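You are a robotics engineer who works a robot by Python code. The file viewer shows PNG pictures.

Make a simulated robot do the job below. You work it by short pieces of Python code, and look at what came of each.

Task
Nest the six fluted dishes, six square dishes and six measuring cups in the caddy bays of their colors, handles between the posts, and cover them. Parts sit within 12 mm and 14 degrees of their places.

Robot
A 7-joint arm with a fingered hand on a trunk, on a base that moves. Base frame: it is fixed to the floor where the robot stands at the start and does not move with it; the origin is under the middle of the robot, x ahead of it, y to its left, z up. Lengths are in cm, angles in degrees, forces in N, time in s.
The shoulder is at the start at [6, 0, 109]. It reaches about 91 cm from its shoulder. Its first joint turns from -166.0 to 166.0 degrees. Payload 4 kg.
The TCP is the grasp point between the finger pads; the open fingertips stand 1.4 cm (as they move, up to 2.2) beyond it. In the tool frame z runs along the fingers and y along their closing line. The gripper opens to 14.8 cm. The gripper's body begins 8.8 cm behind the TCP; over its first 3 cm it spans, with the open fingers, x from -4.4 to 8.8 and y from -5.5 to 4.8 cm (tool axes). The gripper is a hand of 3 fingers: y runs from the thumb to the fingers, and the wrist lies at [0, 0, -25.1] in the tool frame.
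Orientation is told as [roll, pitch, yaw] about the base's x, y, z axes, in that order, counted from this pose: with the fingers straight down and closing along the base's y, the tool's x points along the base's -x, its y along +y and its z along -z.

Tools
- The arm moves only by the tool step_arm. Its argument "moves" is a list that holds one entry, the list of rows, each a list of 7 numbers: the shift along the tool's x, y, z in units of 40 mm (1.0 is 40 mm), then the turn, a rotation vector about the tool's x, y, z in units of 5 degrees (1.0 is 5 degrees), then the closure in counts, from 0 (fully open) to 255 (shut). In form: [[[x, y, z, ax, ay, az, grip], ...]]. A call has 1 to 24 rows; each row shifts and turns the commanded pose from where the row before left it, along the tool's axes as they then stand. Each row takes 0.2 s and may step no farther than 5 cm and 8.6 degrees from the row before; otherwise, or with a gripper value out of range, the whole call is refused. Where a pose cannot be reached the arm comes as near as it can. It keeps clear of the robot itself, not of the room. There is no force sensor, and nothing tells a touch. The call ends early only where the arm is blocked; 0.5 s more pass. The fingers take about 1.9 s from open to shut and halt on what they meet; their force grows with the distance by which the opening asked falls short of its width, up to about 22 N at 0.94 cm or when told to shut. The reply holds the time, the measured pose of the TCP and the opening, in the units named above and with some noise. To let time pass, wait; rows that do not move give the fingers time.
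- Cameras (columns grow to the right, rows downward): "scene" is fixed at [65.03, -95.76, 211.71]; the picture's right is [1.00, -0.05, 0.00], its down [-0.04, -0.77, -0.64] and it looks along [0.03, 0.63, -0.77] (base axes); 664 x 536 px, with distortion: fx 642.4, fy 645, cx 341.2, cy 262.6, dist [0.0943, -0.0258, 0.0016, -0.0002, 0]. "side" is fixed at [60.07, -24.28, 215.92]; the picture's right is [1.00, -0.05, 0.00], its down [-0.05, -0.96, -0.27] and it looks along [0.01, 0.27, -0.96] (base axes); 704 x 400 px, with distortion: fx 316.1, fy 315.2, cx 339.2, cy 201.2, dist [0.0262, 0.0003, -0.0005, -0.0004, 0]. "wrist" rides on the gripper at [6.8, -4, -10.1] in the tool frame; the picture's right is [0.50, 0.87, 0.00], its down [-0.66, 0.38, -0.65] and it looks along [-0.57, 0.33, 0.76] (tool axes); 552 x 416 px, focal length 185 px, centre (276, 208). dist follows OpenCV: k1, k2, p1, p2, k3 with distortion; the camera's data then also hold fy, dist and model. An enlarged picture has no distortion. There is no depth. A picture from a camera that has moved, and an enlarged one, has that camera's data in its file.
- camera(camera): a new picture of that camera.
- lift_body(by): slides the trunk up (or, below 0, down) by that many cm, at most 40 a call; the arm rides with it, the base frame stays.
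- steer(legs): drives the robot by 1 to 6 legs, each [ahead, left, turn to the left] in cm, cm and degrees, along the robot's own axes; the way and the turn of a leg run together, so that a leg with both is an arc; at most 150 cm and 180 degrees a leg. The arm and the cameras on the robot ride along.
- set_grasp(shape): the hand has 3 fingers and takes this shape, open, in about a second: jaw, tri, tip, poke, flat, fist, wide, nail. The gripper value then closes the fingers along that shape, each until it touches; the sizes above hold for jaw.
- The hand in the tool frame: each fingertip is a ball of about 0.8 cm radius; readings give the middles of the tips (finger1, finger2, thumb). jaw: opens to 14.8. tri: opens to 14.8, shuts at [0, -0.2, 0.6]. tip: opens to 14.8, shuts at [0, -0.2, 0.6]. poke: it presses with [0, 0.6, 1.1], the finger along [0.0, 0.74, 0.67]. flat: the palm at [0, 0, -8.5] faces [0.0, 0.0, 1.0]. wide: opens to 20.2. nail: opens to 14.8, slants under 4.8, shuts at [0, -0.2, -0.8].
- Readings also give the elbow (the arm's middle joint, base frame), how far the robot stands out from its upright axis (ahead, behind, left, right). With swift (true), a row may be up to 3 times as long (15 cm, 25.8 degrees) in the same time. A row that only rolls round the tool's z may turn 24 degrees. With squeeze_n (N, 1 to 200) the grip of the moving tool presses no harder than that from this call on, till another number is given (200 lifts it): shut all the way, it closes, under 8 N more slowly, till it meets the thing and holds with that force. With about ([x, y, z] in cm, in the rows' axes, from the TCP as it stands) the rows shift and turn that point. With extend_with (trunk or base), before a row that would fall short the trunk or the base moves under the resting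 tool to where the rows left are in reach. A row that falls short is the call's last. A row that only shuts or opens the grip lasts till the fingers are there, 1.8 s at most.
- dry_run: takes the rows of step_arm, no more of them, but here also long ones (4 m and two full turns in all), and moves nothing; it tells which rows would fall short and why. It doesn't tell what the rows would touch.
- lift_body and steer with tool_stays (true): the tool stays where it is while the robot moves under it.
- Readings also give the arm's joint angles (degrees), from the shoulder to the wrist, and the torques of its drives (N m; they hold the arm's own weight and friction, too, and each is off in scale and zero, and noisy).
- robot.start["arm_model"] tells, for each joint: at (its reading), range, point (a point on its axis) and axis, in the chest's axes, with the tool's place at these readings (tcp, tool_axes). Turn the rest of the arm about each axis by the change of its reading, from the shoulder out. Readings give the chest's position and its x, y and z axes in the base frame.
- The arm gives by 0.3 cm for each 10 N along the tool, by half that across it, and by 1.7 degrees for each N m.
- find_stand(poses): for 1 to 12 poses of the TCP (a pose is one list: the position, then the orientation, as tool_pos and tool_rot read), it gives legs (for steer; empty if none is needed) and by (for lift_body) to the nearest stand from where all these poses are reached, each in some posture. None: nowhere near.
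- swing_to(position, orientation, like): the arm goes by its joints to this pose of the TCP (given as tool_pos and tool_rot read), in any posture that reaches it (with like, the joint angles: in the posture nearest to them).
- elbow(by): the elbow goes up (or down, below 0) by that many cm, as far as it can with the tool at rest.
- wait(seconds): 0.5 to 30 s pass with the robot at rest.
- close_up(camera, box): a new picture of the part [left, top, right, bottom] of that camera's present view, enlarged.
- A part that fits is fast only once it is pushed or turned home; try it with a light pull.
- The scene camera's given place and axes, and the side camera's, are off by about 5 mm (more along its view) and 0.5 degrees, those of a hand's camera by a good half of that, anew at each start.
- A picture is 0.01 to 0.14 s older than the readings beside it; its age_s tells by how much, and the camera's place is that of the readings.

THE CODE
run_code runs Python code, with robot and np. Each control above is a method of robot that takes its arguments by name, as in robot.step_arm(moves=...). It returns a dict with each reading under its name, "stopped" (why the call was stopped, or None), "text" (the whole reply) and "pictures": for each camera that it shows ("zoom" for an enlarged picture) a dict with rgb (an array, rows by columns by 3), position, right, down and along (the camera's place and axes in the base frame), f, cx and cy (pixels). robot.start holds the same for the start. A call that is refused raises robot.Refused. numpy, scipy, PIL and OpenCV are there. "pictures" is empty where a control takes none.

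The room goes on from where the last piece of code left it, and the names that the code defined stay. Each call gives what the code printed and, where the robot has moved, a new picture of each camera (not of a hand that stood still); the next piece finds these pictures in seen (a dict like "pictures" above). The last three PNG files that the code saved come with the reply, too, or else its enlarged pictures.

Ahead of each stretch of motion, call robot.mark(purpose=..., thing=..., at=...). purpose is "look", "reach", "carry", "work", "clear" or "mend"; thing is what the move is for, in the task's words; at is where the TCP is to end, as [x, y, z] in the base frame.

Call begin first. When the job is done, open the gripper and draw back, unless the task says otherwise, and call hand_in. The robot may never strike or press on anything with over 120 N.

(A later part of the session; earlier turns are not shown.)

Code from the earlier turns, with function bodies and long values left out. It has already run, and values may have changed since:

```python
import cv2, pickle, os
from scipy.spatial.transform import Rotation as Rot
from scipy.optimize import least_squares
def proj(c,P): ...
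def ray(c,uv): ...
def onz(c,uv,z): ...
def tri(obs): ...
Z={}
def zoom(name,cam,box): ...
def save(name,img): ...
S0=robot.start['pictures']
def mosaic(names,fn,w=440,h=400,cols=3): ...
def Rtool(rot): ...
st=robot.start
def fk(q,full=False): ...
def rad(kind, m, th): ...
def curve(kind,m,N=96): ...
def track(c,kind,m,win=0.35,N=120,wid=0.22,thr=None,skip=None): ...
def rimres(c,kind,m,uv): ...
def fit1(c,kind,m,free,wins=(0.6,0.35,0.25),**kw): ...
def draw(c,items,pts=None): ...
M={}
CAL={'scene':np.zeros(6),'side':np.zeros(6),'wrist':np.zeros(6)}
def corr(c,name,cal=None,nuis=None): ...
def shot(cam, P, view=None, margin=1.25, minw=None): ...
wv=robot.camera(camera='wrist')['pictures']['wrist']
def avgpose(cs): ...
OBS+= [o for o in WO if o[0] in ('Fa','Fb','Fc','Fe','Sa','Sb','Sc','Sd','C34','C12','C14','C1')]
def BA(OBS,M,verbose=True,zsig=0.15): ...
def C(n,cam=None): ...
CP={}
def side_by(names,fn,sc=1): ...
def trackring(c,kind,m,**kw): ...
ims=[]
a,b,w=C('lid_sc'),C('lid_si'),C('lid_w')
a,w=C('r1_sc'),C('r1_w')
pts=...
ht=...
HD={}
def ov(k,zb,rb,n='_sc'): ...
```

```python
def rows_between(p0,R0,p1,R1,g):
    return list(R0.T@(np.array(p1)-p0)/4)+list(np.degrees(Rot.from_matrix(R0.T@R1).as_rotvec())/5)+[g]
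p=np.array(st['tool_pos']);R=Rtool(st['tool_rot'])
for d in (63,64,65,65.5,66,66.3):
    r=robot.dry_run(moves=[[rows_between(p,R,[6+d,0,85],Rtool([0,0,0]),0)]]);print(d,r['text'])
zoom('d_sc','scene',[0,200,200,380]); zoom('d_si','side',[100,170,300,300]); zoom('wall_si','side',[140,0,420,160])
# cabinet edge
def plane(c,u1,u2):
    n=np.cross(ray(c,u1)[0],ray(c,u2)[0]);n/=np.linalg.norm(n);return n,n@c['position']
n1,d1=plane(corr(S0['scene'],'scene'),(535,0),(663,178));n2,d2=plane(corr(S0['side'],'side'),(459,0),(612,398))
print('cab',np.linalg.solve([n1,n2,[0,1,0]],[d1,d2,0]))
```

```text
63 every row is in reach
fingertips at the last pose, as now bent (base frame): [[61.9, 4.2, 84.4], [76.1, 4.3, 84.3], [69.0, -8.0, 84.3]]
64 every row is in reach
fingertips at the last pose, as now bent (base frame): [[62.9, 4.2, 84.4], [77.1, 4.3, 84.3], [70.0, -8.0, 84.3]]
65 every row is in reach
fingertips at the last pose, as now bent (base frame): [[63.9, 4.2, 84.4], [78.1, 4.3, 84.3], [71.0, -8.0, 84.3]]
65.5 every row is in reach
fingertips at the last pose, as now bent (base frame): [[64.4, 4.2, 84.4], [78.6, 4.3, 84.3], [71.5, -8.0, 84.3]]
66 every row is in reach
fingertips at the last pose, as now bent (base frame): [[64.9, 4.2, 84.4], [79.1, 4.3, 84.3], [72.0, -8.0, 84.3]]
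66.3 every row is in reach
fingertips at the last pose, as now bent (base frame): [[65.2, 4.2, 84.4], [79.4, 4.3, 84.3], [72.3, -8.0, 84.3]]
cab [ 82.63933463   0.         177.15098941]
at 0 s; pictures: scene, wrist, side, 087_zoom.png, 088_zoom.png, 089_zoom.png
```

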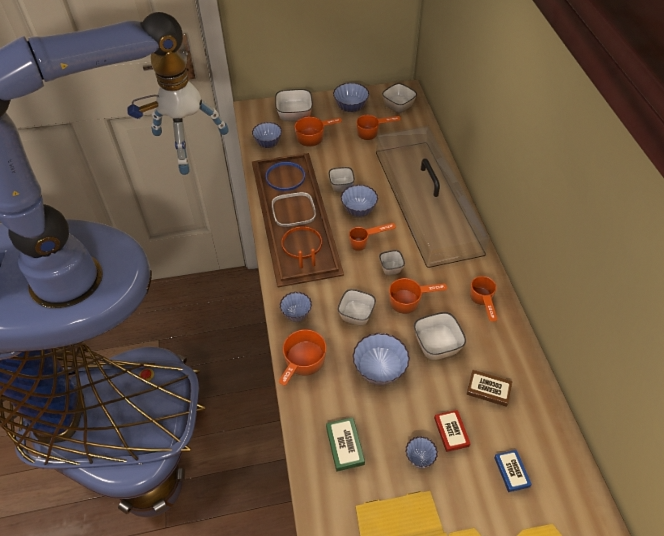

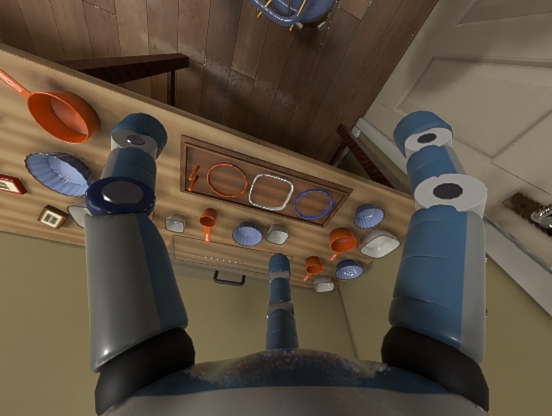

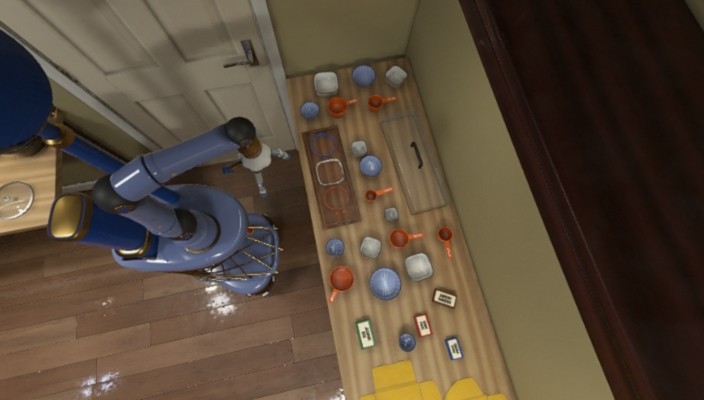

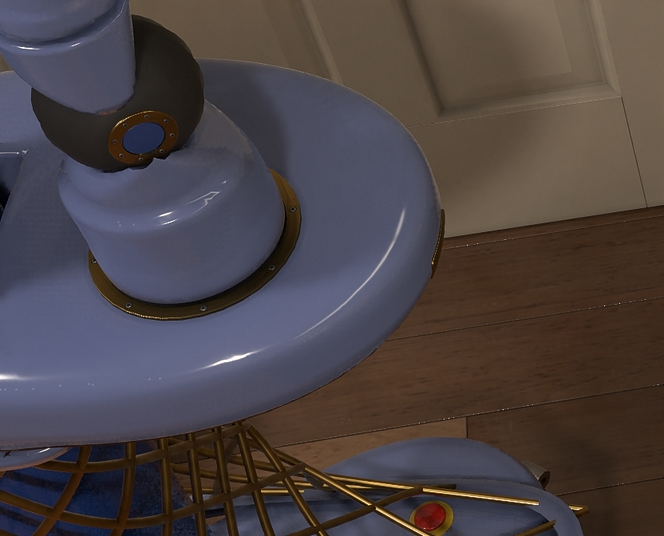

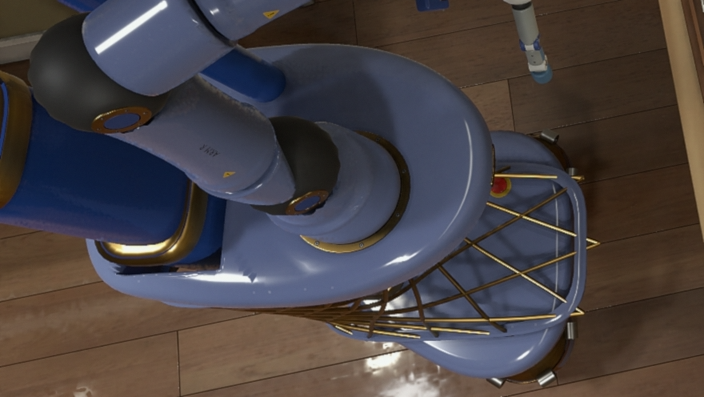

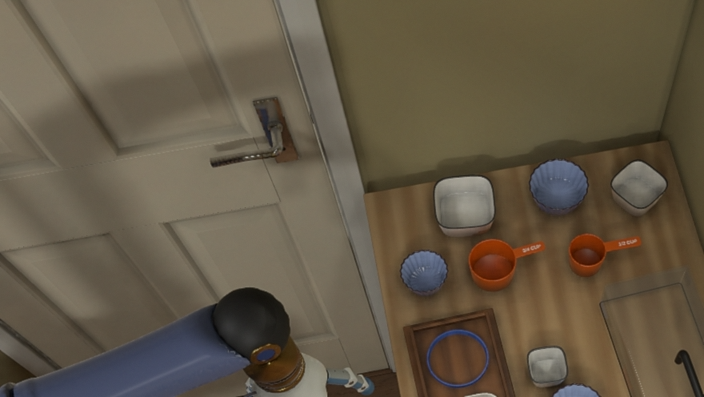

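```python
a,b=C('d_sc'),C('d_si')
print('badge',tri([(a,(440,243)),(b,(492,168))]))
print('flange',tri([(a,(292,209)),(b,(402,175))]))
print('far sil z92',onz(a,[(230,60),(330,80),(400,120)],91.5).round(1).tolist(), onz(b,[(300,44),(370,48),(440,75),(480,115)],91.5).round(1).tolist())
for z in (84,86,88,90):
    print(z,onz(a,[(60,446),(230,425),(330,385),(400,325)],z)[:,:2].round(1).tolist(), onz(b,[(200,305),(300,309),(380,292),(440,262)],z)[:,:2].round(1).tolist())
print('base',onz(b,[(540,378),(570,345),(490,378),(550,135),(565,165)],8).round(1).tolist(),onz(b,[(598,243),(583,178),(584,313),(560,322),(500,335)],27).round(1).tolist())
ca=np.radians(8.3);U=np.array([np.cos(ca),np.sin(ca),0]);V=np.array([-np.sin(ca),np.cos(ca),0])
uvz=lambda P:np.stack([np.atleast_2d(P)@U,np.atleast_2d(P)@V,np.atleast_2d(P)[:,2]],1).round(1).tolist()
ws=C('wall_si');scn=corr(S0['scene'],'scene')
print('table corners',uvz(onz(ws,[(365,193),(665,141),(397,390)],87.35)),uvz(onz(scn,[(234,101),(262,300),(296,535),(420,79),(590,460)],87.35)))
print('door bottom',uvz(onz(scn,[(150,278),(246,266),(256,266)],0)),uvz(onz(ws,[(345,378),(388,371)],0)))
w=C('b_w');print('legs',uvz(onz(w,[(104,88),(106,103),(337,190),(333,200),(354,198)],0)))
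print('legs top',uvz(onz(w,[(0,87),(0,128),(400,275),(440,295)],50)))
print('handle',uvz(tri([(ws,(278,150)),(C('h_sc'),(355,33))])[0]),uvz(tri([(ws,(212,163)),(C('h_sc'),(170,40))])[0]))
for k in M: print(k,uvz(M[k][:3]),end=' ')
```

```text
badge (array([22.69778391,  3.59232921, 86.53522624]), [np.float64(0.1359186575442967), np.float64(0.13591865754429686)])
flange (array([13.21300018,  1.71150558, 93.84767136]), [np.float64(0.10912821732547366), np.float64(0.10912821732548417)])
far sil z92 [[4.0, 20.2, 91.5], [12.8, 17.5, 91.5], [19.4, 12.7, 91.5]] [[-2.6, 21.1, 91.5], [6.9, 20.1, 91.5], [16.6, 15.7, 91.5], [22.2, 9.8, 91.5]]
84 [[-4.3, -12.9], [8.3, -11.6], [15.4, -8.2], [20.0, -2.7]] [[-16.9, -12.6], [-3.4, -13.8], [7.2, -12.1], [15.1, -8.5]]
86 [[-3.3, -14.2], [9.2, -12.9], [16.1, -9.6], [20.7, -4.1]] [[-15.7, -12.7], [-2.5, -14.0], [8.0, -12.3], [15.8, -8.7]]
88 [[-2.2, -15.5], [10.1, -14.2], [16.9, -11.0], [21.4, -5.6]] [[-14.6, -12.9], [-1.5, -14.1], [8.8, -12.5], [16.5, -9.0]]
90 [[-1.1, -16.8], [11.0, -15.5], [17.7, -12.3], [22.1, -7.0]] [[-13.4, -13.1], [-0.5, -14.3], [9.6, -12.7], [17.1, -9.2]]
base [[11.1, -24.5, 8.0], [17.3, -18.1, 8.0], [0.7, -23.9, 8.0], [12.6, 27.2, 8.0], [16.0, 20.3, 8.0]] [[26.5, 0.3, 27.0], [23.6, 13.4, 27.0], [23.8, -12.9, 27.0], [19.2, -14.3, 27.0], [7.8, -16.2, 27.0]]
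table corners [[49.3, 66.6, 87.4], [107.9, 66.7, 87.4], [48.8, 25.6, 87.4]] [[49.3, 66.7, 87.4], [49.2, -11.1, 87.4], [49.6, -65.0, 87.4], [109.2, 66.8, 87.4], [108.4, -61.6, 87.4]]
door bottom [[4.0, 74.0, 0.0], [43.4, 72.8, 0.0], [47.6, 72.0, 0.0]] [[29.6, 72.0, 0.0], [42.4, 71.7, 0.0]]
legs [[53.1, -36.6, 0.0], [57.2, -35.6, 0.0], [52.1, 60.4, 0.0], [56.4, 61.1, 0.0], [52.3, 69.3, 0.0]]
legs top [[53.0, -41.3, 50.0], [61.4, -42.4, 50.0], [59.4, 74.2, 50.0], [60.8, 93.1, 50.0]]
handle [[36.5, 69.0, 99.4]] [[25.4, 66.5, 101.9]]
Fa [[57.4, 45.9, 90.8]] Fb [[84.9, 58.6, 91.0]] Fc [[78.2, 14.4, 91.0]] Fd [[56.7, -16.5, 90.8]] Fe [[72.8, -33.9, 91.2]] Ff [[75.8, -55.5, 90.7]] Sa [[67.1, 58.3, 91.2]] Sb [[99.4, 55.8, 91.0]] Sc [[75.2, 23.7, 90.8]] Sd [[81.7, -7.6, 90.7]] Se [[70.5, -19.2, 90.9]] Sf [[87.0, -30.3, 91.1]] C34 [[69.7, 45.0, 91.7]] C12 [[86.8, 43.7, 91.6]] C14 [[75.3, 1.5, 91.5]] C23 [[82.2, -18.2, 91.7]] C13 [[100.5, -20.0, 91.5]] C1 [[56.9, -28.9, 91.8]] Cr [[61.1, 3.9, 89.0]] Sr [[60.7, 15.9, 88.9]] Fr [[60.3, 28.9, 88.9]]
at 0 s; pictures: none, as the robot has not moved
```

```python
LAST=dict(st)
def brief(r):
    global LAST
    LAST=r
    print('t',r['time_s'],'pos',r['tool_pos'],'rot',r['tool_rot'],'w',r['grip_width'],'stop',r['stopped'],'q',r['joint angles'],'base',r['robot x, y, heading'],'chestz',r['chest position'][2])
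def base_pose(r=None):
    r=r or LAST;ax=np.array(r['chest axes'][0]);return np.array(r['chest position'][:2]),np.degrees(np.arctan2(ax[1],ax[0]))
def leg_to(ush,vsh,hrel):
    h=8.3+hrel;c=(ush*U+vsh*V)[:2]-6*np.array([np.cos(np.radians(h)),np.sin(np.radians(h))])
    p,h0=base_pose();th=np.radians(h-h0);a=-np.radians(h0)-th/2
    d=np.array([[np.cos(a),-np.sin(a)],[np.sin(a),np.cos(a)]])@(c-p)*(1 if abs(th)<1e-4 else th/2/np.sin(th/2))
    return [float(d[0]),float(d[1]),float(h-h0)]
def shoulder():
    p,h=base_pose();s=np.append(p+6*np.array([np.cos(np.radians(h)),np.sin(np.radians(h))]),LAST['chest position'][2]);return s
robot.mark(purpose='reach',thing='largest square dish',at=[58.0,67.4,91.3])
brief(robot.lift_body(by=6.3))
L=leg_to(32.7,5,60);print(L)
r=robot.steer(legs=[L]);brief(r);print(r['text']);print(uvz(shoulder()),base_pose())
```

```text
t 1.3 pos [37.33, 14.48, 126.26] rot [0.0, -0.1, -0.1] w 14.78 stop None q [-32.2, -2.7, -7.2, 95.0, -0.3, 87.7, -64.9] base [-0.05, -0.1, -0.2] chestz 115.23
[28.344209141544795, -13.910813943683742, 68.3]
t 5.0 pos [28.5, 44.67, 126.29] rot [0.0, 0.0, 70.1] w 14.78 stop None q [-32.2, -2.7, -7.2, 94.9, -0.3, 87.8, -64.9] base [29.02, 4.72, 70.1] chestz 115.27
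time_s: 5.0
tool_pos: [28.5, 44.67, 126.29]
tool_rot: [0.0, 0.0, 70.1]
grip_width: 14.78
shape: jaw
fingertips: [[7.14, 4.16, 0.55], [-7.09, 4.15, 0.61], [0.02, -8.22, 0.61]]
joint angles: [-32.2, -2.7, -7.2, 94.9, -0.3, 87.8, -64.9]
joint torques: [-0.1, -6.7, 0.02, -6.29, 0.01, 0.1, -0.01]
elbow: [31.17, 12.47, 149.01]
trunk travel left (down, up): [-58.8, 0.2]
robot x, y, heading: [29.02, 4.72, 70.1]
stands out: [45.7, 33.3, 32.9, 28.7]
chest position: [29.32, 4.66, 115.27]
chest axes: [[0.3426, 0.9395, -0.0002], [-0.9395, 0.3426, -0.0002], [-0.0001, 0.0002, 1.0]]
[[32.5, 5.7, 115.3]] (array([29.32,  4.66]), np.float64(69.96500622602527))
at 5 s; pictures: scene, wrist, side
```

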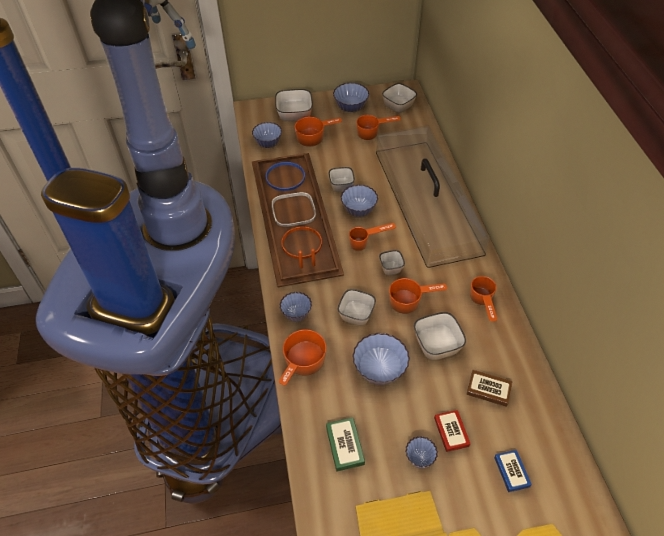

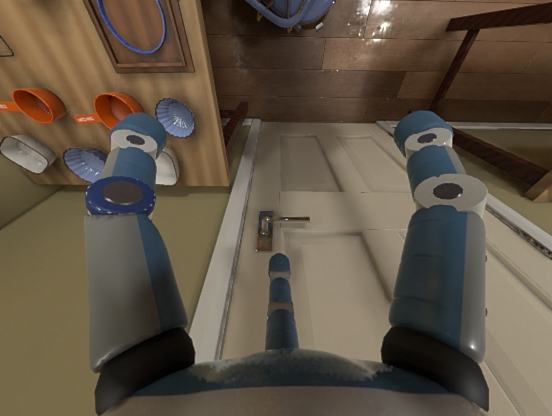

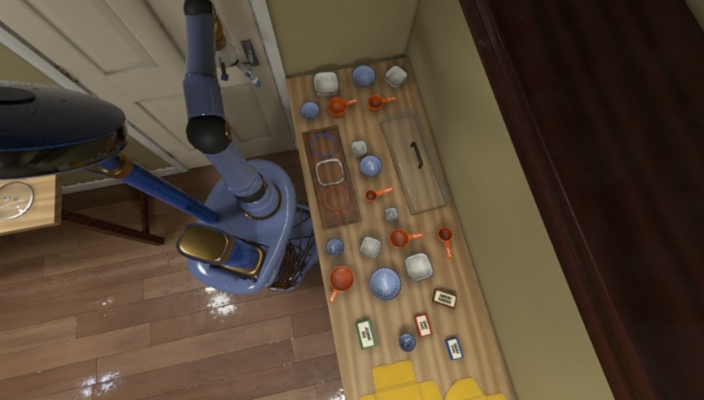

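```python
from scipy.optimize._numdiff import approx_derivative,group_columns
OB=[dict(k=k,cn=cn,c={a:b for a,b in c.items() if a!='rgb'},uv=uv,st=(0 if cn=='wrist' else None)) for k,cn,c,uv in OBS]
NST=[1]
def observe(k,cn,view=None,m=None,free=None,wins=(0.45,0.3,0.22),ring=False,margin=1.35,skip=None):
    m=(M[k] if m is None else np.array(m,float)).copy();kind=k[0]
    c=shot(cn,curve(kind,m)[0],view,margin)
    if c is None: return None
    cc=corr(c,cn)
    if free is None: free=[0,1,4] if kind=='S' else [0,1]
    src=trackring(cc,kind,m) if ring else cc
    m2,uv,e=fit1(src,kind,m,free,wins=wins,thr=0.04 if ring else None,skip=skip)
    if len(uv)>8:
        r=rimres(cc,kind,m2,uv);uv=uv[np.abs(r)<(0.17 if kind=='F' else 0.1)]
    return dict(k=k,cn=cn,c={a:b for a,b in c.items() if a!='rgb'},uv=uv,m=m2,e=e,im=draw(cc,[curve(kind,m2)[0]],uv),raw=c)
def survey(keys,minpts=70,fn='sv'):
    wv=robot.camera(camera='wrist')['pictures']['wrist'];out=[];ims=[]
    for k in keys:
        o=observe(k,'wrist',wv,ring=k[1:]=='r')
        if o is None: continue
        ok=len(o['uv'])>=minpts
        print(k,(o['m']-M[k])[:2].round(2),len(o['uv']),round(o['e'],3),ok,end=' | ')
        ims.append(cv2.resize(o['im'],(331,250)))
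        if ok: o['st']=NST[0];out.append({a:b for a,b in o.items() if a not in('im','raw')})
    NST[0]+=1;print()
    if ims and fn: mosaic(ims,fn,w=331,h=250,cols=4)
    return out
NU={}
def BA2(verbose=1):
    keys=sorted({o['k'] for o in OB});idx={k:18+5*i for i,k in enumerate(keys)}
    sts=sorted({o['st'] for o in OB if o['st'] is not None});s0=18+5*len(keys);sidx={s:s0+6*i for i,s in enumerate(sts)}
    x=np.concatenate([CAL['scene'],CAL['side'],CAL['wrist']]+[M[k][:5] for k in keys]+[NU.get(s,np.zeros(6)) for s in sts])
    ci={'scene':0,'side':6,'wrist':12}
    pw=np.zeros(len(x));pw[:18]=1/np.array([.4,.4,.8,.35,.35,.35]*2+[.25,.25,.4,.25,.25,.25])
    for s in sts: pw[sidx[s]:sidx[s]+6]=1/np.array([.05]*3+[.08]*3)
    for k in keys:
        if k[0]!='S': pw[idx[k]+4]=1
    def res(o,p):
        cal=p[:6]+(p[11:17] if o['st'] is not None else 0)
        r=rimres(corr(o['c'],o['cn'],cal),o['k'][0],np.append(p[6:11],4.0),o['uv'])
        r=np.sign(r)*np.sqrt(2*0.1**2*(np.sqrt(1+(r/0.1)**2)-1))
        return r/(0.05 if o['k'][0]=='F' else 0.03)/np.sqrt(len(r)/4)
    for it in range(6):
        Hh=np.diag(pw**2+1e-6);g=pw**2*x;cost=((pw*x)**2).sum()
        for o in OB:
            ii=list(range(ci[o['cn']],ci[o['cn']]+6))+list(range(idx[o['k']],idx[o['k']]+5))+(list(range(sidx[o['st']],sidx[o['st']]+6)) if o['st'] is not None else [])
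            p=x[ii];r0=res(o,p);J=np.zeros((len(r0),len(ii)))
            for j in range(11):
                pp=p.copy();pp[j]+=1e-4;J[:,j]=(res(o,pp)-r0)/1e-4
            if len(ii)>11: J[:,11:]=J[:,:6]
            Hh[np.ix_(ii,ii)]+=J.T@J;g[ii]+=J.T@r0;cost+=(r0**2).sum()
        dx=-np.linalg.solve(Hh,g);x+=dx
        if np.abs(dx).max()<4e-3:break
    sd=np.sqrt(np.diag(np.linalg.inv(Hh)))
    for cn in ci: CAL[cn]=x[ci[cn]:ci[cn]+6].copy()
    for k in keys: M[k]=np.append(x[idx[k]:idx[k]+5],4.0)
    for s in sts: NU[s]=x[sidx[s]:sidx[s]+6].copy()
    if verbose:
        for cn in ci: print(cn,CAL[cn].round(2),sd[ci[cn]:ci[cn]+6].round(2))
        print('cost',round(cost,1),len(OB),'last nuis',NU[sts[-1]].round(2))
        if verbose>1:
            for k in keys: print(k,M[k][:4].round(2),np.degrees(M[k][4]).round(1),sd[idx[k]:idx[k]+3].round(2))
OB+=survey(['Fa','Fb','Sa','Sb','C34','C12','Fr'])
BA2(2)
def sqgrasp(a):
    # a: outer half width; one finger on the face at -y. returns shift of hand centre along +y and the inscribed opening
    th=np.linspace(0,2*np.pi,3600);r=a/(np.abs(np.cos(th))**4+np.abs(np.sin(th))**4)**.25;P=np.stack([r*np.cos(th),r*np.sin(th)],1)
    def f(p):
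        c=np.array([0,p[0]]);q=c+p[1]*np.array([np.cos(np.pi/6),.5]);return [p[1]-p[0]-(a+0.8),np.linalg.norm(P-q,axis=1).min()-0.8]
    s=least_squares(f,[0.2,a+1.3],diff_step=1e-3).x;q=np.array([0,s[0]])+s[1]*np.array([np.cos(np.pi/6),.5]);n=q-P[np.linalg.norm(P-q,axis=1).argmin()]
    return s[0],2*(s[1]-0.8),np.degrees(np.arctan2(n[1],n[0]))
for k in ['Sa','Sf','Sb','Se','Sc','Sd']: print(k,np.round(sqgrasp(M[k][3]+0.15),2))
```

```text
Fa [ 0.2  -0.42] 102 0.064 True | Fb [ 0.23 -0.41] 72 0.068 True | Sa [ 0.22 -0.39] 54 0.027 False | Sb [ 0.28 -0.41] 107 0.02 True | C34 [ 0.21 -0.39] 74 0.037 True | C12 [ 0.24 -0.38] 120 0.016 True | Fr [ 0.22 -0.42] 71 0.017 True | 
scene [ 0.17 -0.3   0.97  0.   -0.06 -0.03] [0.29 0.25 0.53 0.06 0.09 0.11]
side [-0.21 -0.05  0.08  0.12 -0.21 -0.02] [0.23 0.2  0.4  0.08 0.09 0.13]
wrist [-0.35  0.09  0.14 -0.18  0.04  0.43] [0.1  0.18 0.22 0.08 0.11 0.11]
cost 206.6 63 last nuis [ 0.    0.01  0.   -0.04  0.02  0.01]
C1 [ 60.62 -20.4   91.94   4.57] 0.0 [0.19 0.21 0.32]
C12 [79.75 55.56 91.75  3.24] 0.0 [0.26 0.2  0.33]
C13 [102.41  -5.27  91.63   2.79] 0.0 [0.32 0.25 0.32]
C14 [74.41 12.24 91.61  2.36] 0.0 [0.22 0.17 0.32]
C23 [84.09 -6.14 91.84  3.68] 0.0 [0.25 0.21 0.32]
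C34 [62.69 54.38 91.89  4.13] 0.0 [0.21 0.18 0.33]
Cr [60.07 12.67 89.1   4.96] 0.0 [0.18 0.14 0.33]
Fa [50.42 53.49 91.    4.19] 0.0 [0.18 0.16 0.33]
Fb [75.68 70.   91.23  5.39] 0.0 [0.27 0.24 0.34]
Fc [75.4  25.44 91.14  4.79] 0.0 [0.23 0.16 0.33]
Fd [58.66 -8.17 90.93  3.56] 0.0 [0.18 0.18 0.33]
Fe [ 77.01 -23.02  91.34   5.93] 0.0 [0.24 0.24 0.32]
Ff [ 83.11 -43.9   90.69   2.96] 0.0 [0.27 0.31 0.33]
Fr [55.68 37.14 89.1   5.26] 0.0 [0.18 0.14 0.33]
Sa [58.17 67.14 91.35  5.46] 2.3 [0.21 0.21 0.34]
Sb [90.46 69.27 91.17  4.35] 42.7 [0.31 0.26 0.34]
Sc [71.13 34.18 90.93  3.25] 5.6 [0.22 0.16 0.33]
Sd [82.06  4.22 90.86  2.69] 11.6 [0.25 0.19 0.32]
Se [72.66 -8.8  91.01  3.81] -22.7 [0.22 0.2  0.32]
Sf [ 90.51 -17.42  91.25   4.88] 15.6 [0.28 0.25 0.32]
Sr [57.97 24.42 89.08  5.36] 10.2 [0.18 0.13 0.33]
Sa [ 0.57 12.35 19.74]
Sf [ 0.51 11.09 20.09]
Sb [ 0.46  9.92 20.53]
Se [ 0.41  8.74 21.13]
Sc [ 0.35  7.5  21.44]
Sd [ 0.29  6.25 21.66]
at 5 s; pictures: sv.png
```

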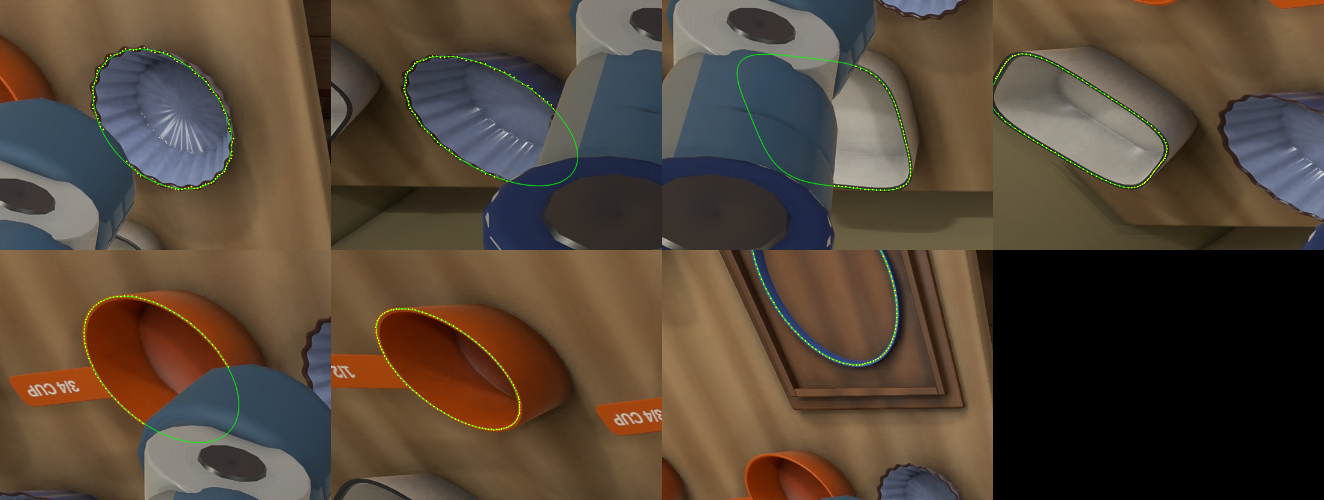

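```python
GR=[0]
def gof(w): return float(np.clip(255*(1-w/14.8),0,255))
def cur():
    return np.array(LAST['tool_pos'],float),Rtool(LAST['tool_rot'])
def yawnow(): return LAST['tool_rot'][2]
def rounded(pts,rc):
    pts=[np.array(p,float) for p in pts];out=[pts[0]]
    for i in range(1,len(pts)-1):
        a,b,c=pts[i-1],pts[i],pts[i+1];la=np.linalg.norm(a-b);lc=np.linalg.norm(c-b)
        r=rc[i-1] if isinstance(rc,list) else (rc,rc)
        ra=min(r[0],la*(1 if i==1 else .5));rb=min(r[1],lc*(1 if i==len(pts)-2 else .5))
        s=b+(a-b)/max(la,1e-9)*ra;e=b+(c-b)/max(lc,1e-9)*rb
        for t in np.linspace(0,1,25): out.append((1-t)**2*s+2*t*(1-t)*b+t*t*e)
    out.append(pts[-1]);out=np.array(out)
    d=np.r_[0,np.cumsum(np.linalg.norm(np.diff(out,axis=0),axis=1)+1e-9)];s=np.linspace(0,d[-1],500)
    return np.stack([np.interp(s,d,out[:,i]) for i in range(3)],1),s
def plan(pts,dyaw=0,g1=None,rc=4,vmax=4.6,v0=1.0,v1=0.7,acc=1.3,span=(0,0),gspan=None):
    # pts: way points after the present one. span: cm at the start / end without turning
    p0,R0=cur();P,s=rounded([p0]+list(pts),rc);Lt=s[-1]
    def ramp(sp):
        u=np.clip((s-sp[0])/max(Lt-sp[0]-sp[1],1e-6),0,1);k=0.15
        return np.where(u<k,u*u/(2*k),np.where(u>1-k,(1-k)-(1-u)**2/(2*k),u-k/2))/(1-k)
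    fr=ramp(span);y=dyaw*fr
    g=GR[0]+((GR[0] if g1 is None else g1)-GR[0])*ramp(gspan or span)
    v=np.minimum(vmax,np.minimum(np.sqrt(v0**2+2*acc*s),np.sqrt(v1**2+2*acc*(Lt-s))))
    dt=np.maximum(np.diff(s)/v[1:],np.abs(np.diff(y))/8.0);T=np.r_[0,np.cumsum(dt)];n=max(1,int(np.ceil(T[-1])))
    tt=np.linspace(0,T[-1],n+1)[1:];I=lambda a:np.interp(tt,T,a)
    r0=np.array(LAST['tool_rot'],float);ss=I(s)/max(Lt,1e-6)
    return [(np.array(p),Rtool([r0[0]*(1-f),r0[1]*(1-f),r0[2]+yy]),gg) for p,yy,gg,f in zip(np.stack([I(P[:,i]) for i in range(3)],1),I(y),I(g),ss)]
def torows(poses):
    p,R=cur();rows=[]
    for q,Q,g in poses:
        rows.append([float(v) for v in rows_between(p,R,q,Q,round(g))]);p,R=q,Q
    return rows
def check(poses):
    rows=torows(poses)
    if len(rows)>24:
        idx=np.unique(np.linspace(0,len(poses)-1,24).round().astype(int));rows=torows([poses[i] for i in idx])
    t=robot.dry_run(moves=[rows])['text'];ok=t.startswith('every row is in reach')
    if not ok: print('DRY',t)
    return ok
def run(poses,**kw):
    assert check(poses)
    rows=torows(poses)
    for i in range(0,len(rows),24):
        r=robot.step_arm(moves=[rows[i:i+24]],**kw);GR[0]=rows[i:i+24][-1][6]
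        if r['stopped']: break
    brief(r);print('   rows',len(rows),'err',(np.array(r['tool_pos'])-poses[-1][0]).round(2),np.degrees(Rot.from_matrix(Rtool(r['tool_rot'])@poses[-1][1].T).as_rotvec()).round(2),'tips',r['fingertips'])
    assert not r['stopped'],r['text']
    return r
def grip(g,**kw):
    r=robot.step_arm(moves=[[[0,0,0,0,0,0,float(round(g))]]],**kw);GR[0]=round(g);brief(r);print('   tips',r['fingertips']);return r
e2=lambda a:np.array([np.cos(np.radians(a)),np.sin(np.radians(a)),0])
m=M['Sa'];sh,wd,_=sqgrasp(m[3]+0.15);fdir=np.degrees(m[4])+180
G=m[:3]-sh*e2(fdir);psi=fdir-150
print(G,psi)
robot.mark(purpose='reach',thing='largest square dish',at=[float(v) for v in G])
r=run(plan([G+[-6,-6,14],G+[0,0,4.5]],psi-yawnow(),gof(14.0),rc=8))
OB+=survey(['Sa','Fa','Fb','Sb','C34','C12'],minpts=60);BA2()
```

```text
[58.73405407 67.1593037  91.34697775] 32.283450894553255
t 8.2 pos [58.7, 67.19, 95.95] rot [-0.1, 0.3, 32.3] w 13.87 stop None q [-0.8, 62.4, -16.5, 47.5, 15.5, 71.9, -64.3] base [29.01, 4.71, 70.0] chestz 115.27
   rows 13 err [-0.03  0.03  0.1 ] [-0.24  0.2   0.02] tips [[6.83, 3.98, 0.57], [-6.79, 3.94, 0.59], [0.04, -7.78, 0.61]]
Sa [ 0.06 -0.09] 110 0.058 True | Fb [-0.   -0.15] 67 0.069 True | Sb [-0.19 -0.04] 42 0.019 False | 
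scene [ 0.11 -0.25  0.81 -0.02 -0.02  0.03] [0.23 0.21 0.33 0.05 0.06 0.08]
side [-0.18  0.   -0.01  0.1  -0.2   0.05] [0.21 0.18 0.3  0.07 0.08 0.09]
wrist [-0.38  0.08  0.15 -0.16  0.01  0.48] [0.08 0.18 0.22 0.08 0.08 0.09]
cost 216.3 65 last nuis [ 0.01  0.02 -0.01 -0.02  0.02 -0.01]
at 8 s; pictures: scene, wrist, side, sv.png
```

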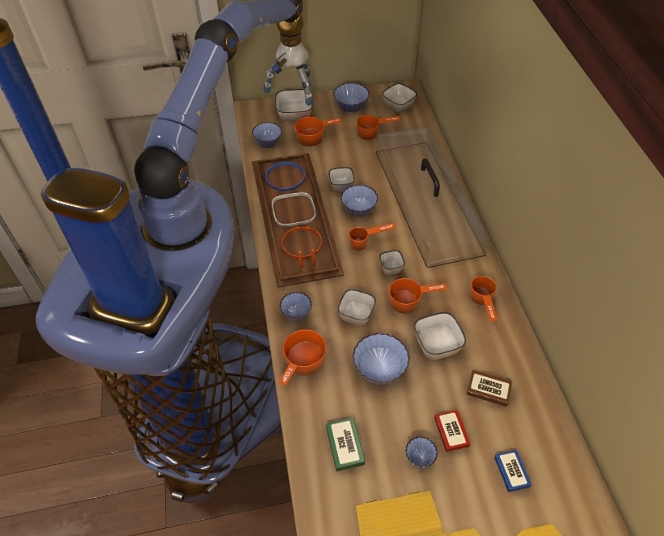

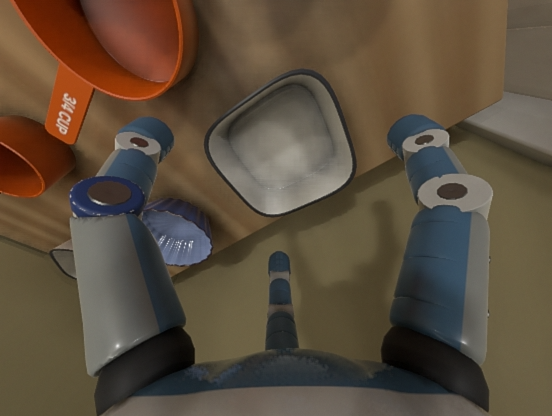

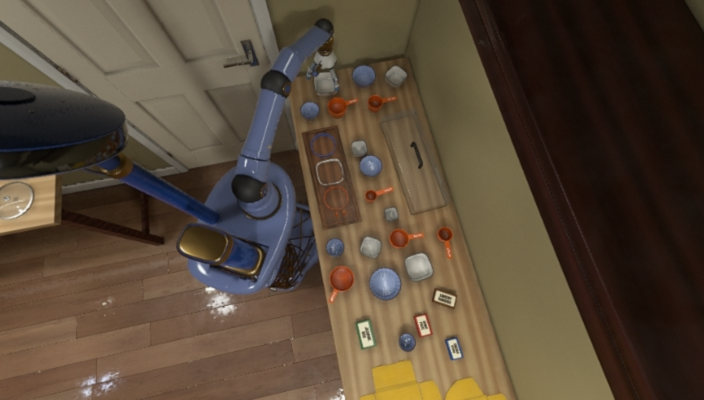

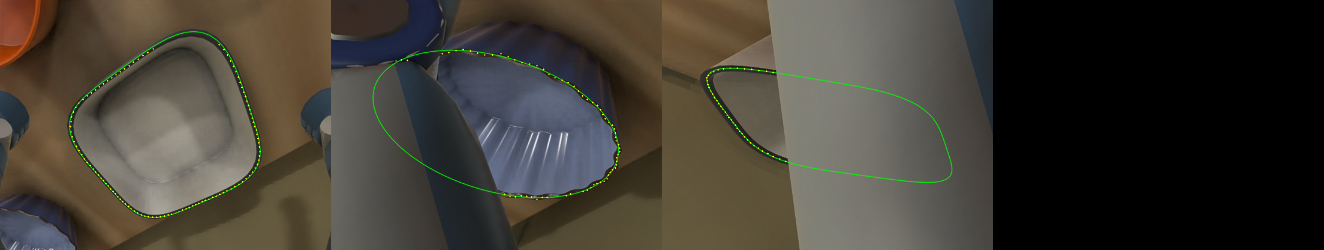

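```python
def tipsw(r=None):
    r=r or LAST;return np.array(r['tool_pos'])+np.array(r['fingertips'])@Rtool(r['tool_rot']).T
def showtips(cn,fn,scale=2,extra=None,view=None):
    T=tipsw();P=np.vstack([T+[2,2,2],T-[2,2,2],T+[0,0,5]]) if extra is None else np.vstack([T+[2,2,2],T-[2,2,2],extra])
    c=corr(shot(cn,P,view,1.1),cn);im=cv2.resize(c['rgb'],None,fx=scale,fy=scale,interpolation=cv2.INTER_CUBIC)
    for p,t in zip(proj(c,T),T):
        rr=0.8*c['f']/((t-c['position'])@c['along']);cv2.circle(im,(int(p[0]*scale*16),int(p[1]*scale*16)),int(rr*scale*16),(255,0,0),1,cv2.LINE_AA,4)
    save(fn,im);return c
c=showtips('scene','t1');showtips('side','t2')
wv=robot.camera(camera='wrist')['pictures']['wrist'];cw=corr(wv,'wrist');im=cv2.resize(wv['rgb'],None,fx=2.4,fy=2.4,interpolation=cv2.INTER_CUBIC)
def ballsil(c,t,r=0.8):
    d=t-c['position'];D=np.linalg.norm(d);d/=D;a=np.cross(d,[0.3,0.2,1]);a/=np.linalg.norm(a);b=np.cross(d,a);th=np.linspace(0,2*np.pi,40)
    return t-d*r*r/D+r*np.sqrt(1-r*r/D/D)*(np.cos(th)[:,None]*a+np.sin(th)[:,None]*b)
for t in tipsw(): cv2.polylines(im,[(proj(cw,ballsil(cw,t))*2.4).astype(np.int32)],True,(255,0,0),1,cv2.LINE_AA)
save('t3',im);print(M['Sa'])
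```

```text
[58.27227417 67.11291736 91.24618275  5.45783892  0.03922234  4.        ]
at 8 s; pictures: t1.png, t2.png, t3.png
```

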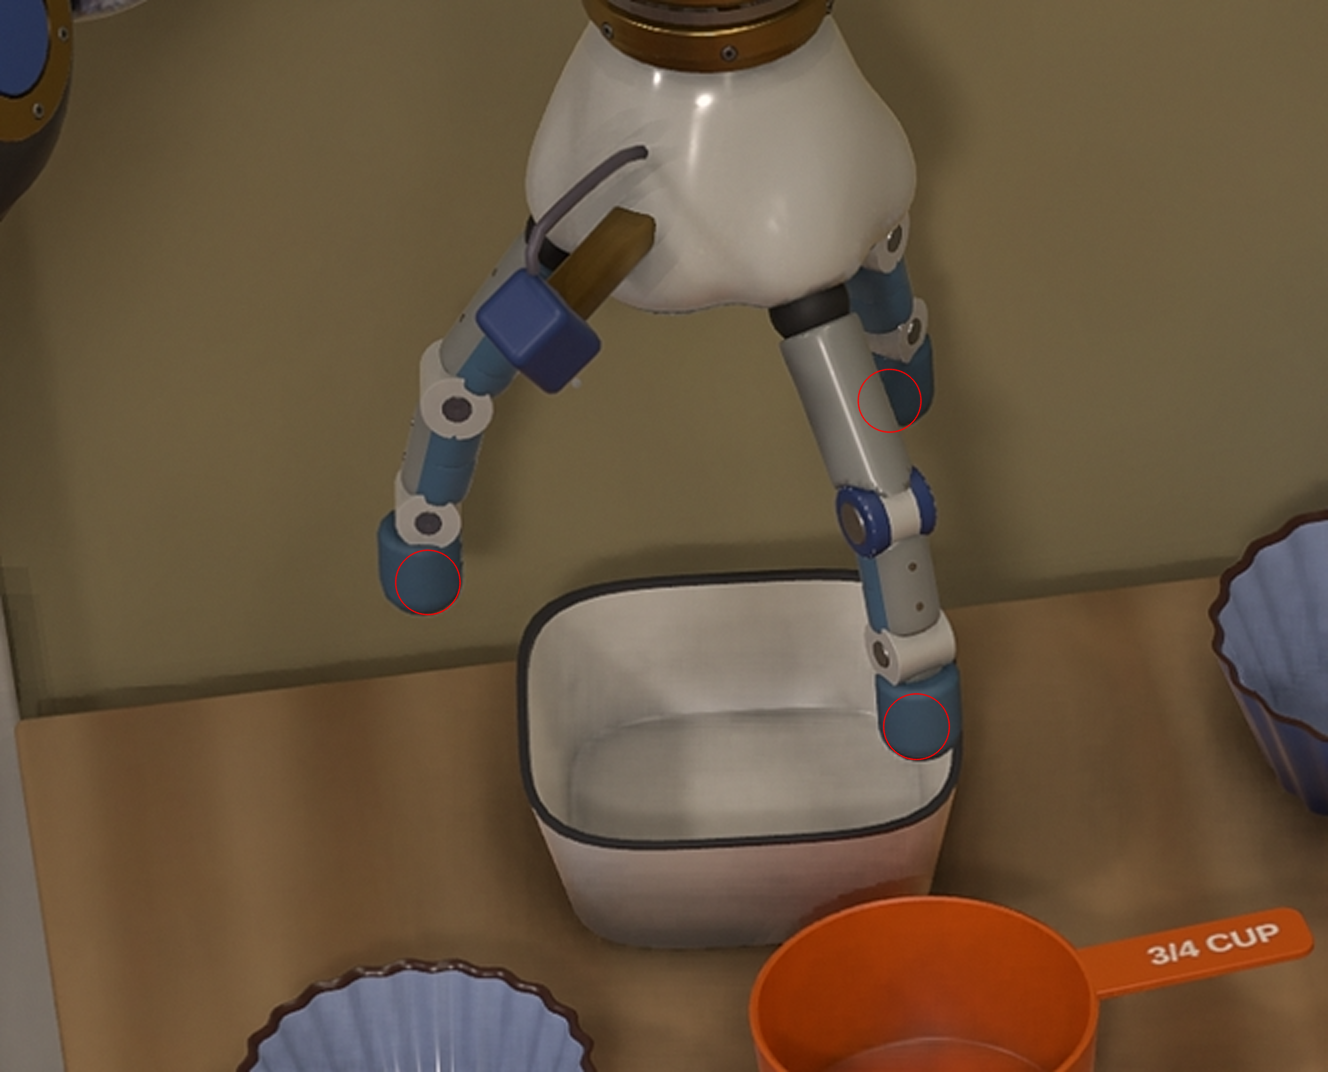

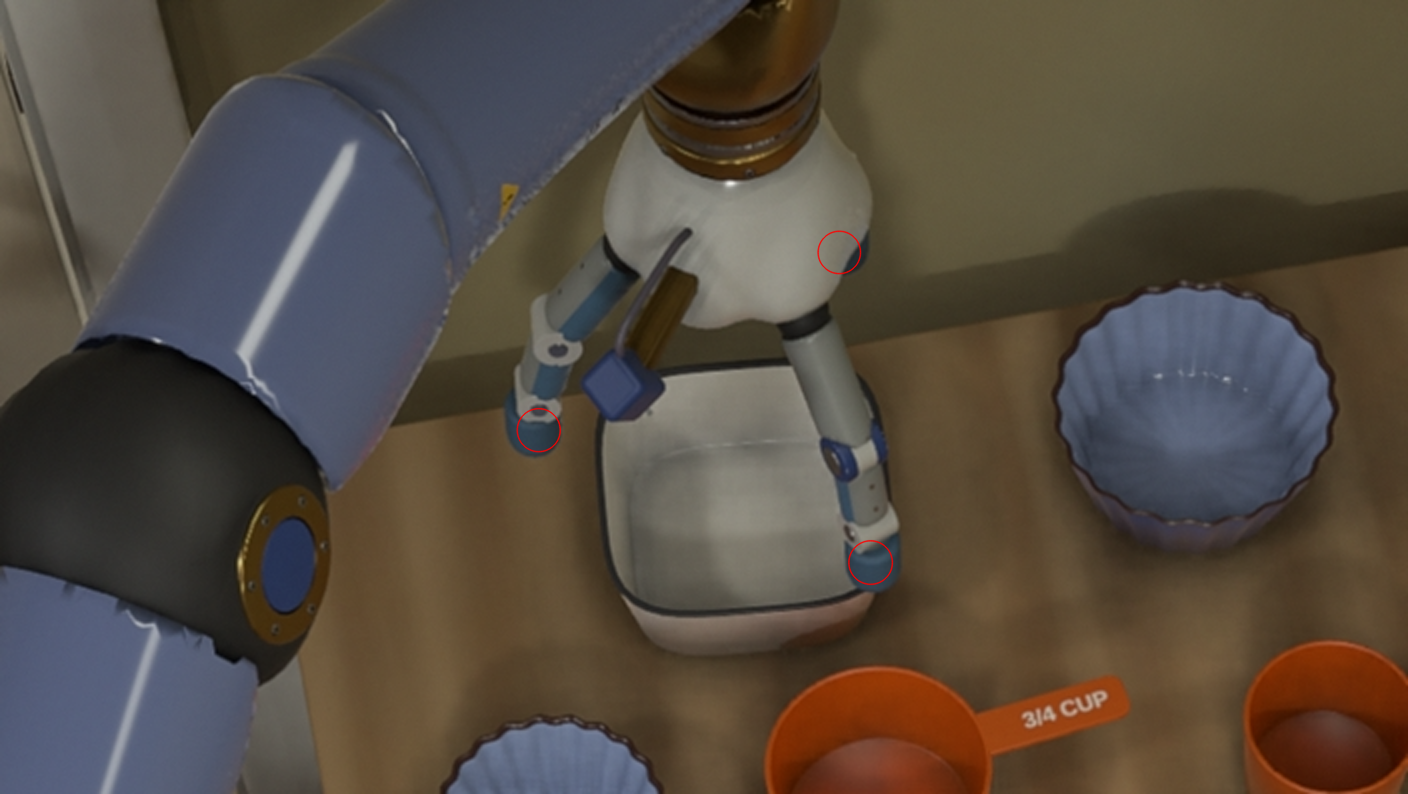

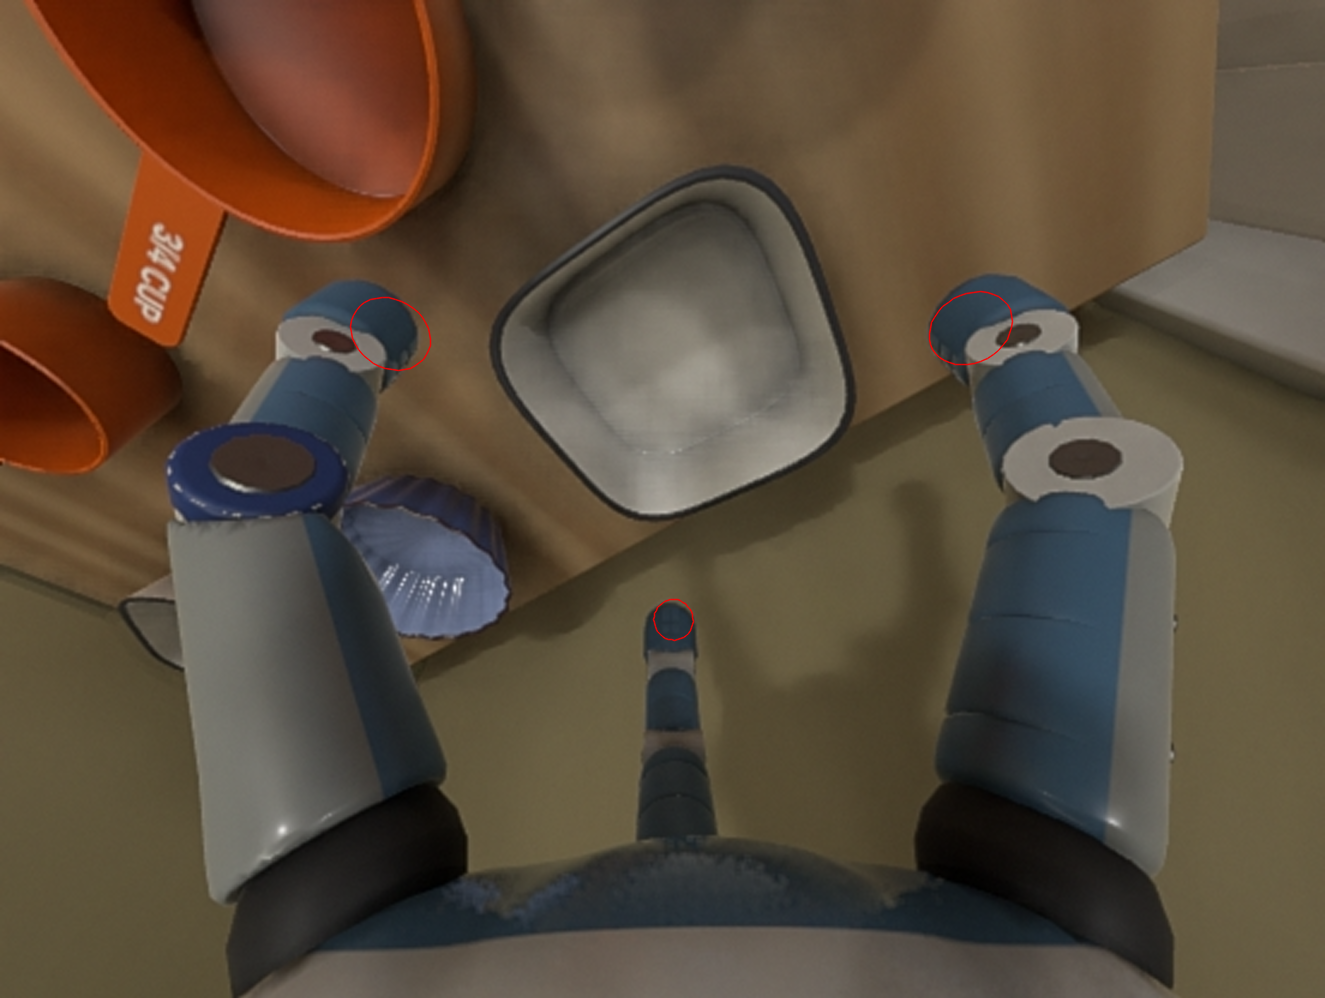

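```python
p,R=cur();WT={'position':R.T@(wv['position']-p),'right':R.T@wv['right'],'down':R.T@wv['down'],'along':R.T@wv['along'],'f':wv['f'],'cx':wv['cx'],'cy':wv['cy']}
FT=np.array(LAST['fingertips']);u_=proj(corr(WT,'wrist'),FT)[:,0];TGT=np.array([670/2.4,(u_[0]+u_[2])/2-2.3]);print(u_,TGT)
def tipres(cal):
    u=proj(corr(WT,'wrist',cal),FT)[:,0];return (np.array([u[1],(u[0]+u[2])/2])-TGT)/np.array([0.5,0.7])
import inspect
def BA2(verbose=1):
    keys=sorted({o['k'] for o in OB});idx={k:18+5*i for i,k in enumerate(keys)}
    sts=sorted({o['st'] for o in OB if o['st'] is not None});s0=18+5*len(keys);sidx={s:s0+6*i for i,s in enumerate(sts)}
    x=np.concatenate([CAL['scene'],CAL['side'],CAL['wrist']]+[M[k][:5] for k in keys]+[NU.get(s,np.zeros(6)) for s in sts])
    ci={'scene':0,'side':6,'wrist':12}
    pw=np.zeros(len(x));pw[:18]=1/np.array([.4,.4,.8,.35,.35,.35]*2+[.25,.15,.2,.25,.25,.25])
    for s in sts: pw[sidx[s]:sidx[s]+6]=1/np.array([.05]*3+[.08]*3)
    for k in keys:
        if k[0]!='S': pw[idx[k]+4]=1
    def res(o,p):
        cal=p[:6]+(p[11:17] if o['st'] is not None else 0)
        r=rimres(corr(o['c'],o['cn'],cal),o['k'][0],np.append(p[6:11],4.0),o['uv'])
        r=np.sign(r)*np.sqrt(2*0.1**2*(np.sqrt(1+(r/0.1)**2)-1))
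        return r/(0.05 if o['k'][0]=='F' else 0.03)/np.sqrt(len(r)/4)
    for it in range(6):
        Hh=np.diag(pw**2+1e-6);g=pw**2*x;cost=((pw*x)**2).sum()
        r0=tipres(x[12:18]);J=approx_derivative(tipres,x[12:18],abs_step=1e-4);Hh[12:18,12:18]+=J.T@J;g[12:18]+=J.T@r0
        for o in OB:
            ii=list(range(ci[o['cn']],ci[o['cn']]+6))+list(range(idx[o['k']],idx[o['k']]+5))+(list(range(sidx[o['st']],sidx[o['st']]+6)) if o['st'] is not None else [])
            p=x[ii];r0=res(o,p);J=np.zeros((len(r0),len(ii)))
            for j in range(11):
                pp=p.copy();pp[j]+=1e-4;J[:,j]=(res(o,pp)-r0)/1e-4
            if len(ii)>11: J[:,11:]=J[:,:6]
            Hh[np.ix_(ii,ii)]+=J.T@J;g[ii]+=J.T@r0;cost+=(r0**2).sum()
        dx=-np.linalg.solve(Hh,g);x+=dx
        if np.abs(dx).max()<4e-3:break
    sd=np.sqrt(np.diag(np.linalg.inv(Hh)))
    for cn in ci: CAL[cn]=x[ci[cn]:ci[cn]+6].copy()
    for k in keys: M[k]=np.append(x[idx[k]:idx[k]+5],4.0)
    for s in sts: NU[s]=x[sidx[s]:sidx[s]+6].copy()
    if verbose:
        for cn in ci: print(cn,CAL[cn].round(2),sd[ci[cn]:ci[cn]+6].round(2))
        print('cost',round(cost,1),len(OB),'last nuis',NU[sts[-1]].round(2),'tip',tipres(x[12:18]).round(1))
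        if verbose>1:
            for k in keys: print(k,M[k][:4].round(2),np.degrees(M[k][4]).round(1),sd[idx[k]:idx[k]+3].round(2))
BA2();m=M['Sa'];print(m)
G=m[:3]-sh*e2(np.degrees(m[4])+180)+[0,0,0.1]
run(plan([G],0,None,vmax=2.2))
grip(255,squeeze_n=10)
```

```text
[403.75312731 280.63699748 163.41249801] [279.16666667 281.28281266]
scene [ 0.04 -0.33  0.93 -0.02 -0.04 -0.  ] [0.22 0.18 0.29 0.05 0.06 0.08]
side [-0.29 -0.05  0.06  0.1  -0.2   0.01] [0.2  0.17 0.23 0.07 0.08 0.08]
wrist [-0.28  0.07  0.09 -0.19  0.05  0.45] [0.03 0.12 0.14 0.08 0.07 0.08]
cost 218.3 65 last nuis [ 0.02  0.02 -0.02 -0.02  0.03 -0.  ] tip [0.4 0.2]
[58.12754588 67.12467123 91.30658597  5.45321722  0.04001398  4.        ]
t 9.3 pos [58.88, 67.02, 91.31] rot [0.0, -0.4, 32.2] w 13.87 stop None q [-1.7, 65.3, -18.0, 50.4, 17.7, 66.0, -65.7] base [29.01, 4.71, 70.0] chestz 115.17
   rows 3 err [ 0.18 -0.13 -0.1 ] [ 0.21 -0.34 -0.1 ] tips [[6.83, 3.98, 0.57], [-6.79, 3.94, 0.59], [0.04, -7.78, 0.61]]
t 10.9 pos [58.86, 67.03, 91.3] rot [0.0, -0.5, 32.2] w 11.65 stop None q [-1.7, 65.3, -18.0, 50.4, 17.7, 65.9, -65.6] base [29.01, 4.71, 70.0] chestz 115.17
   tips [[5.72, 3.19, 0.62], [-5.58, 3.2, 0.61], [0.08, -6.7, 0.56]]
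at 11 s; pictures: scene, wrist, side
```

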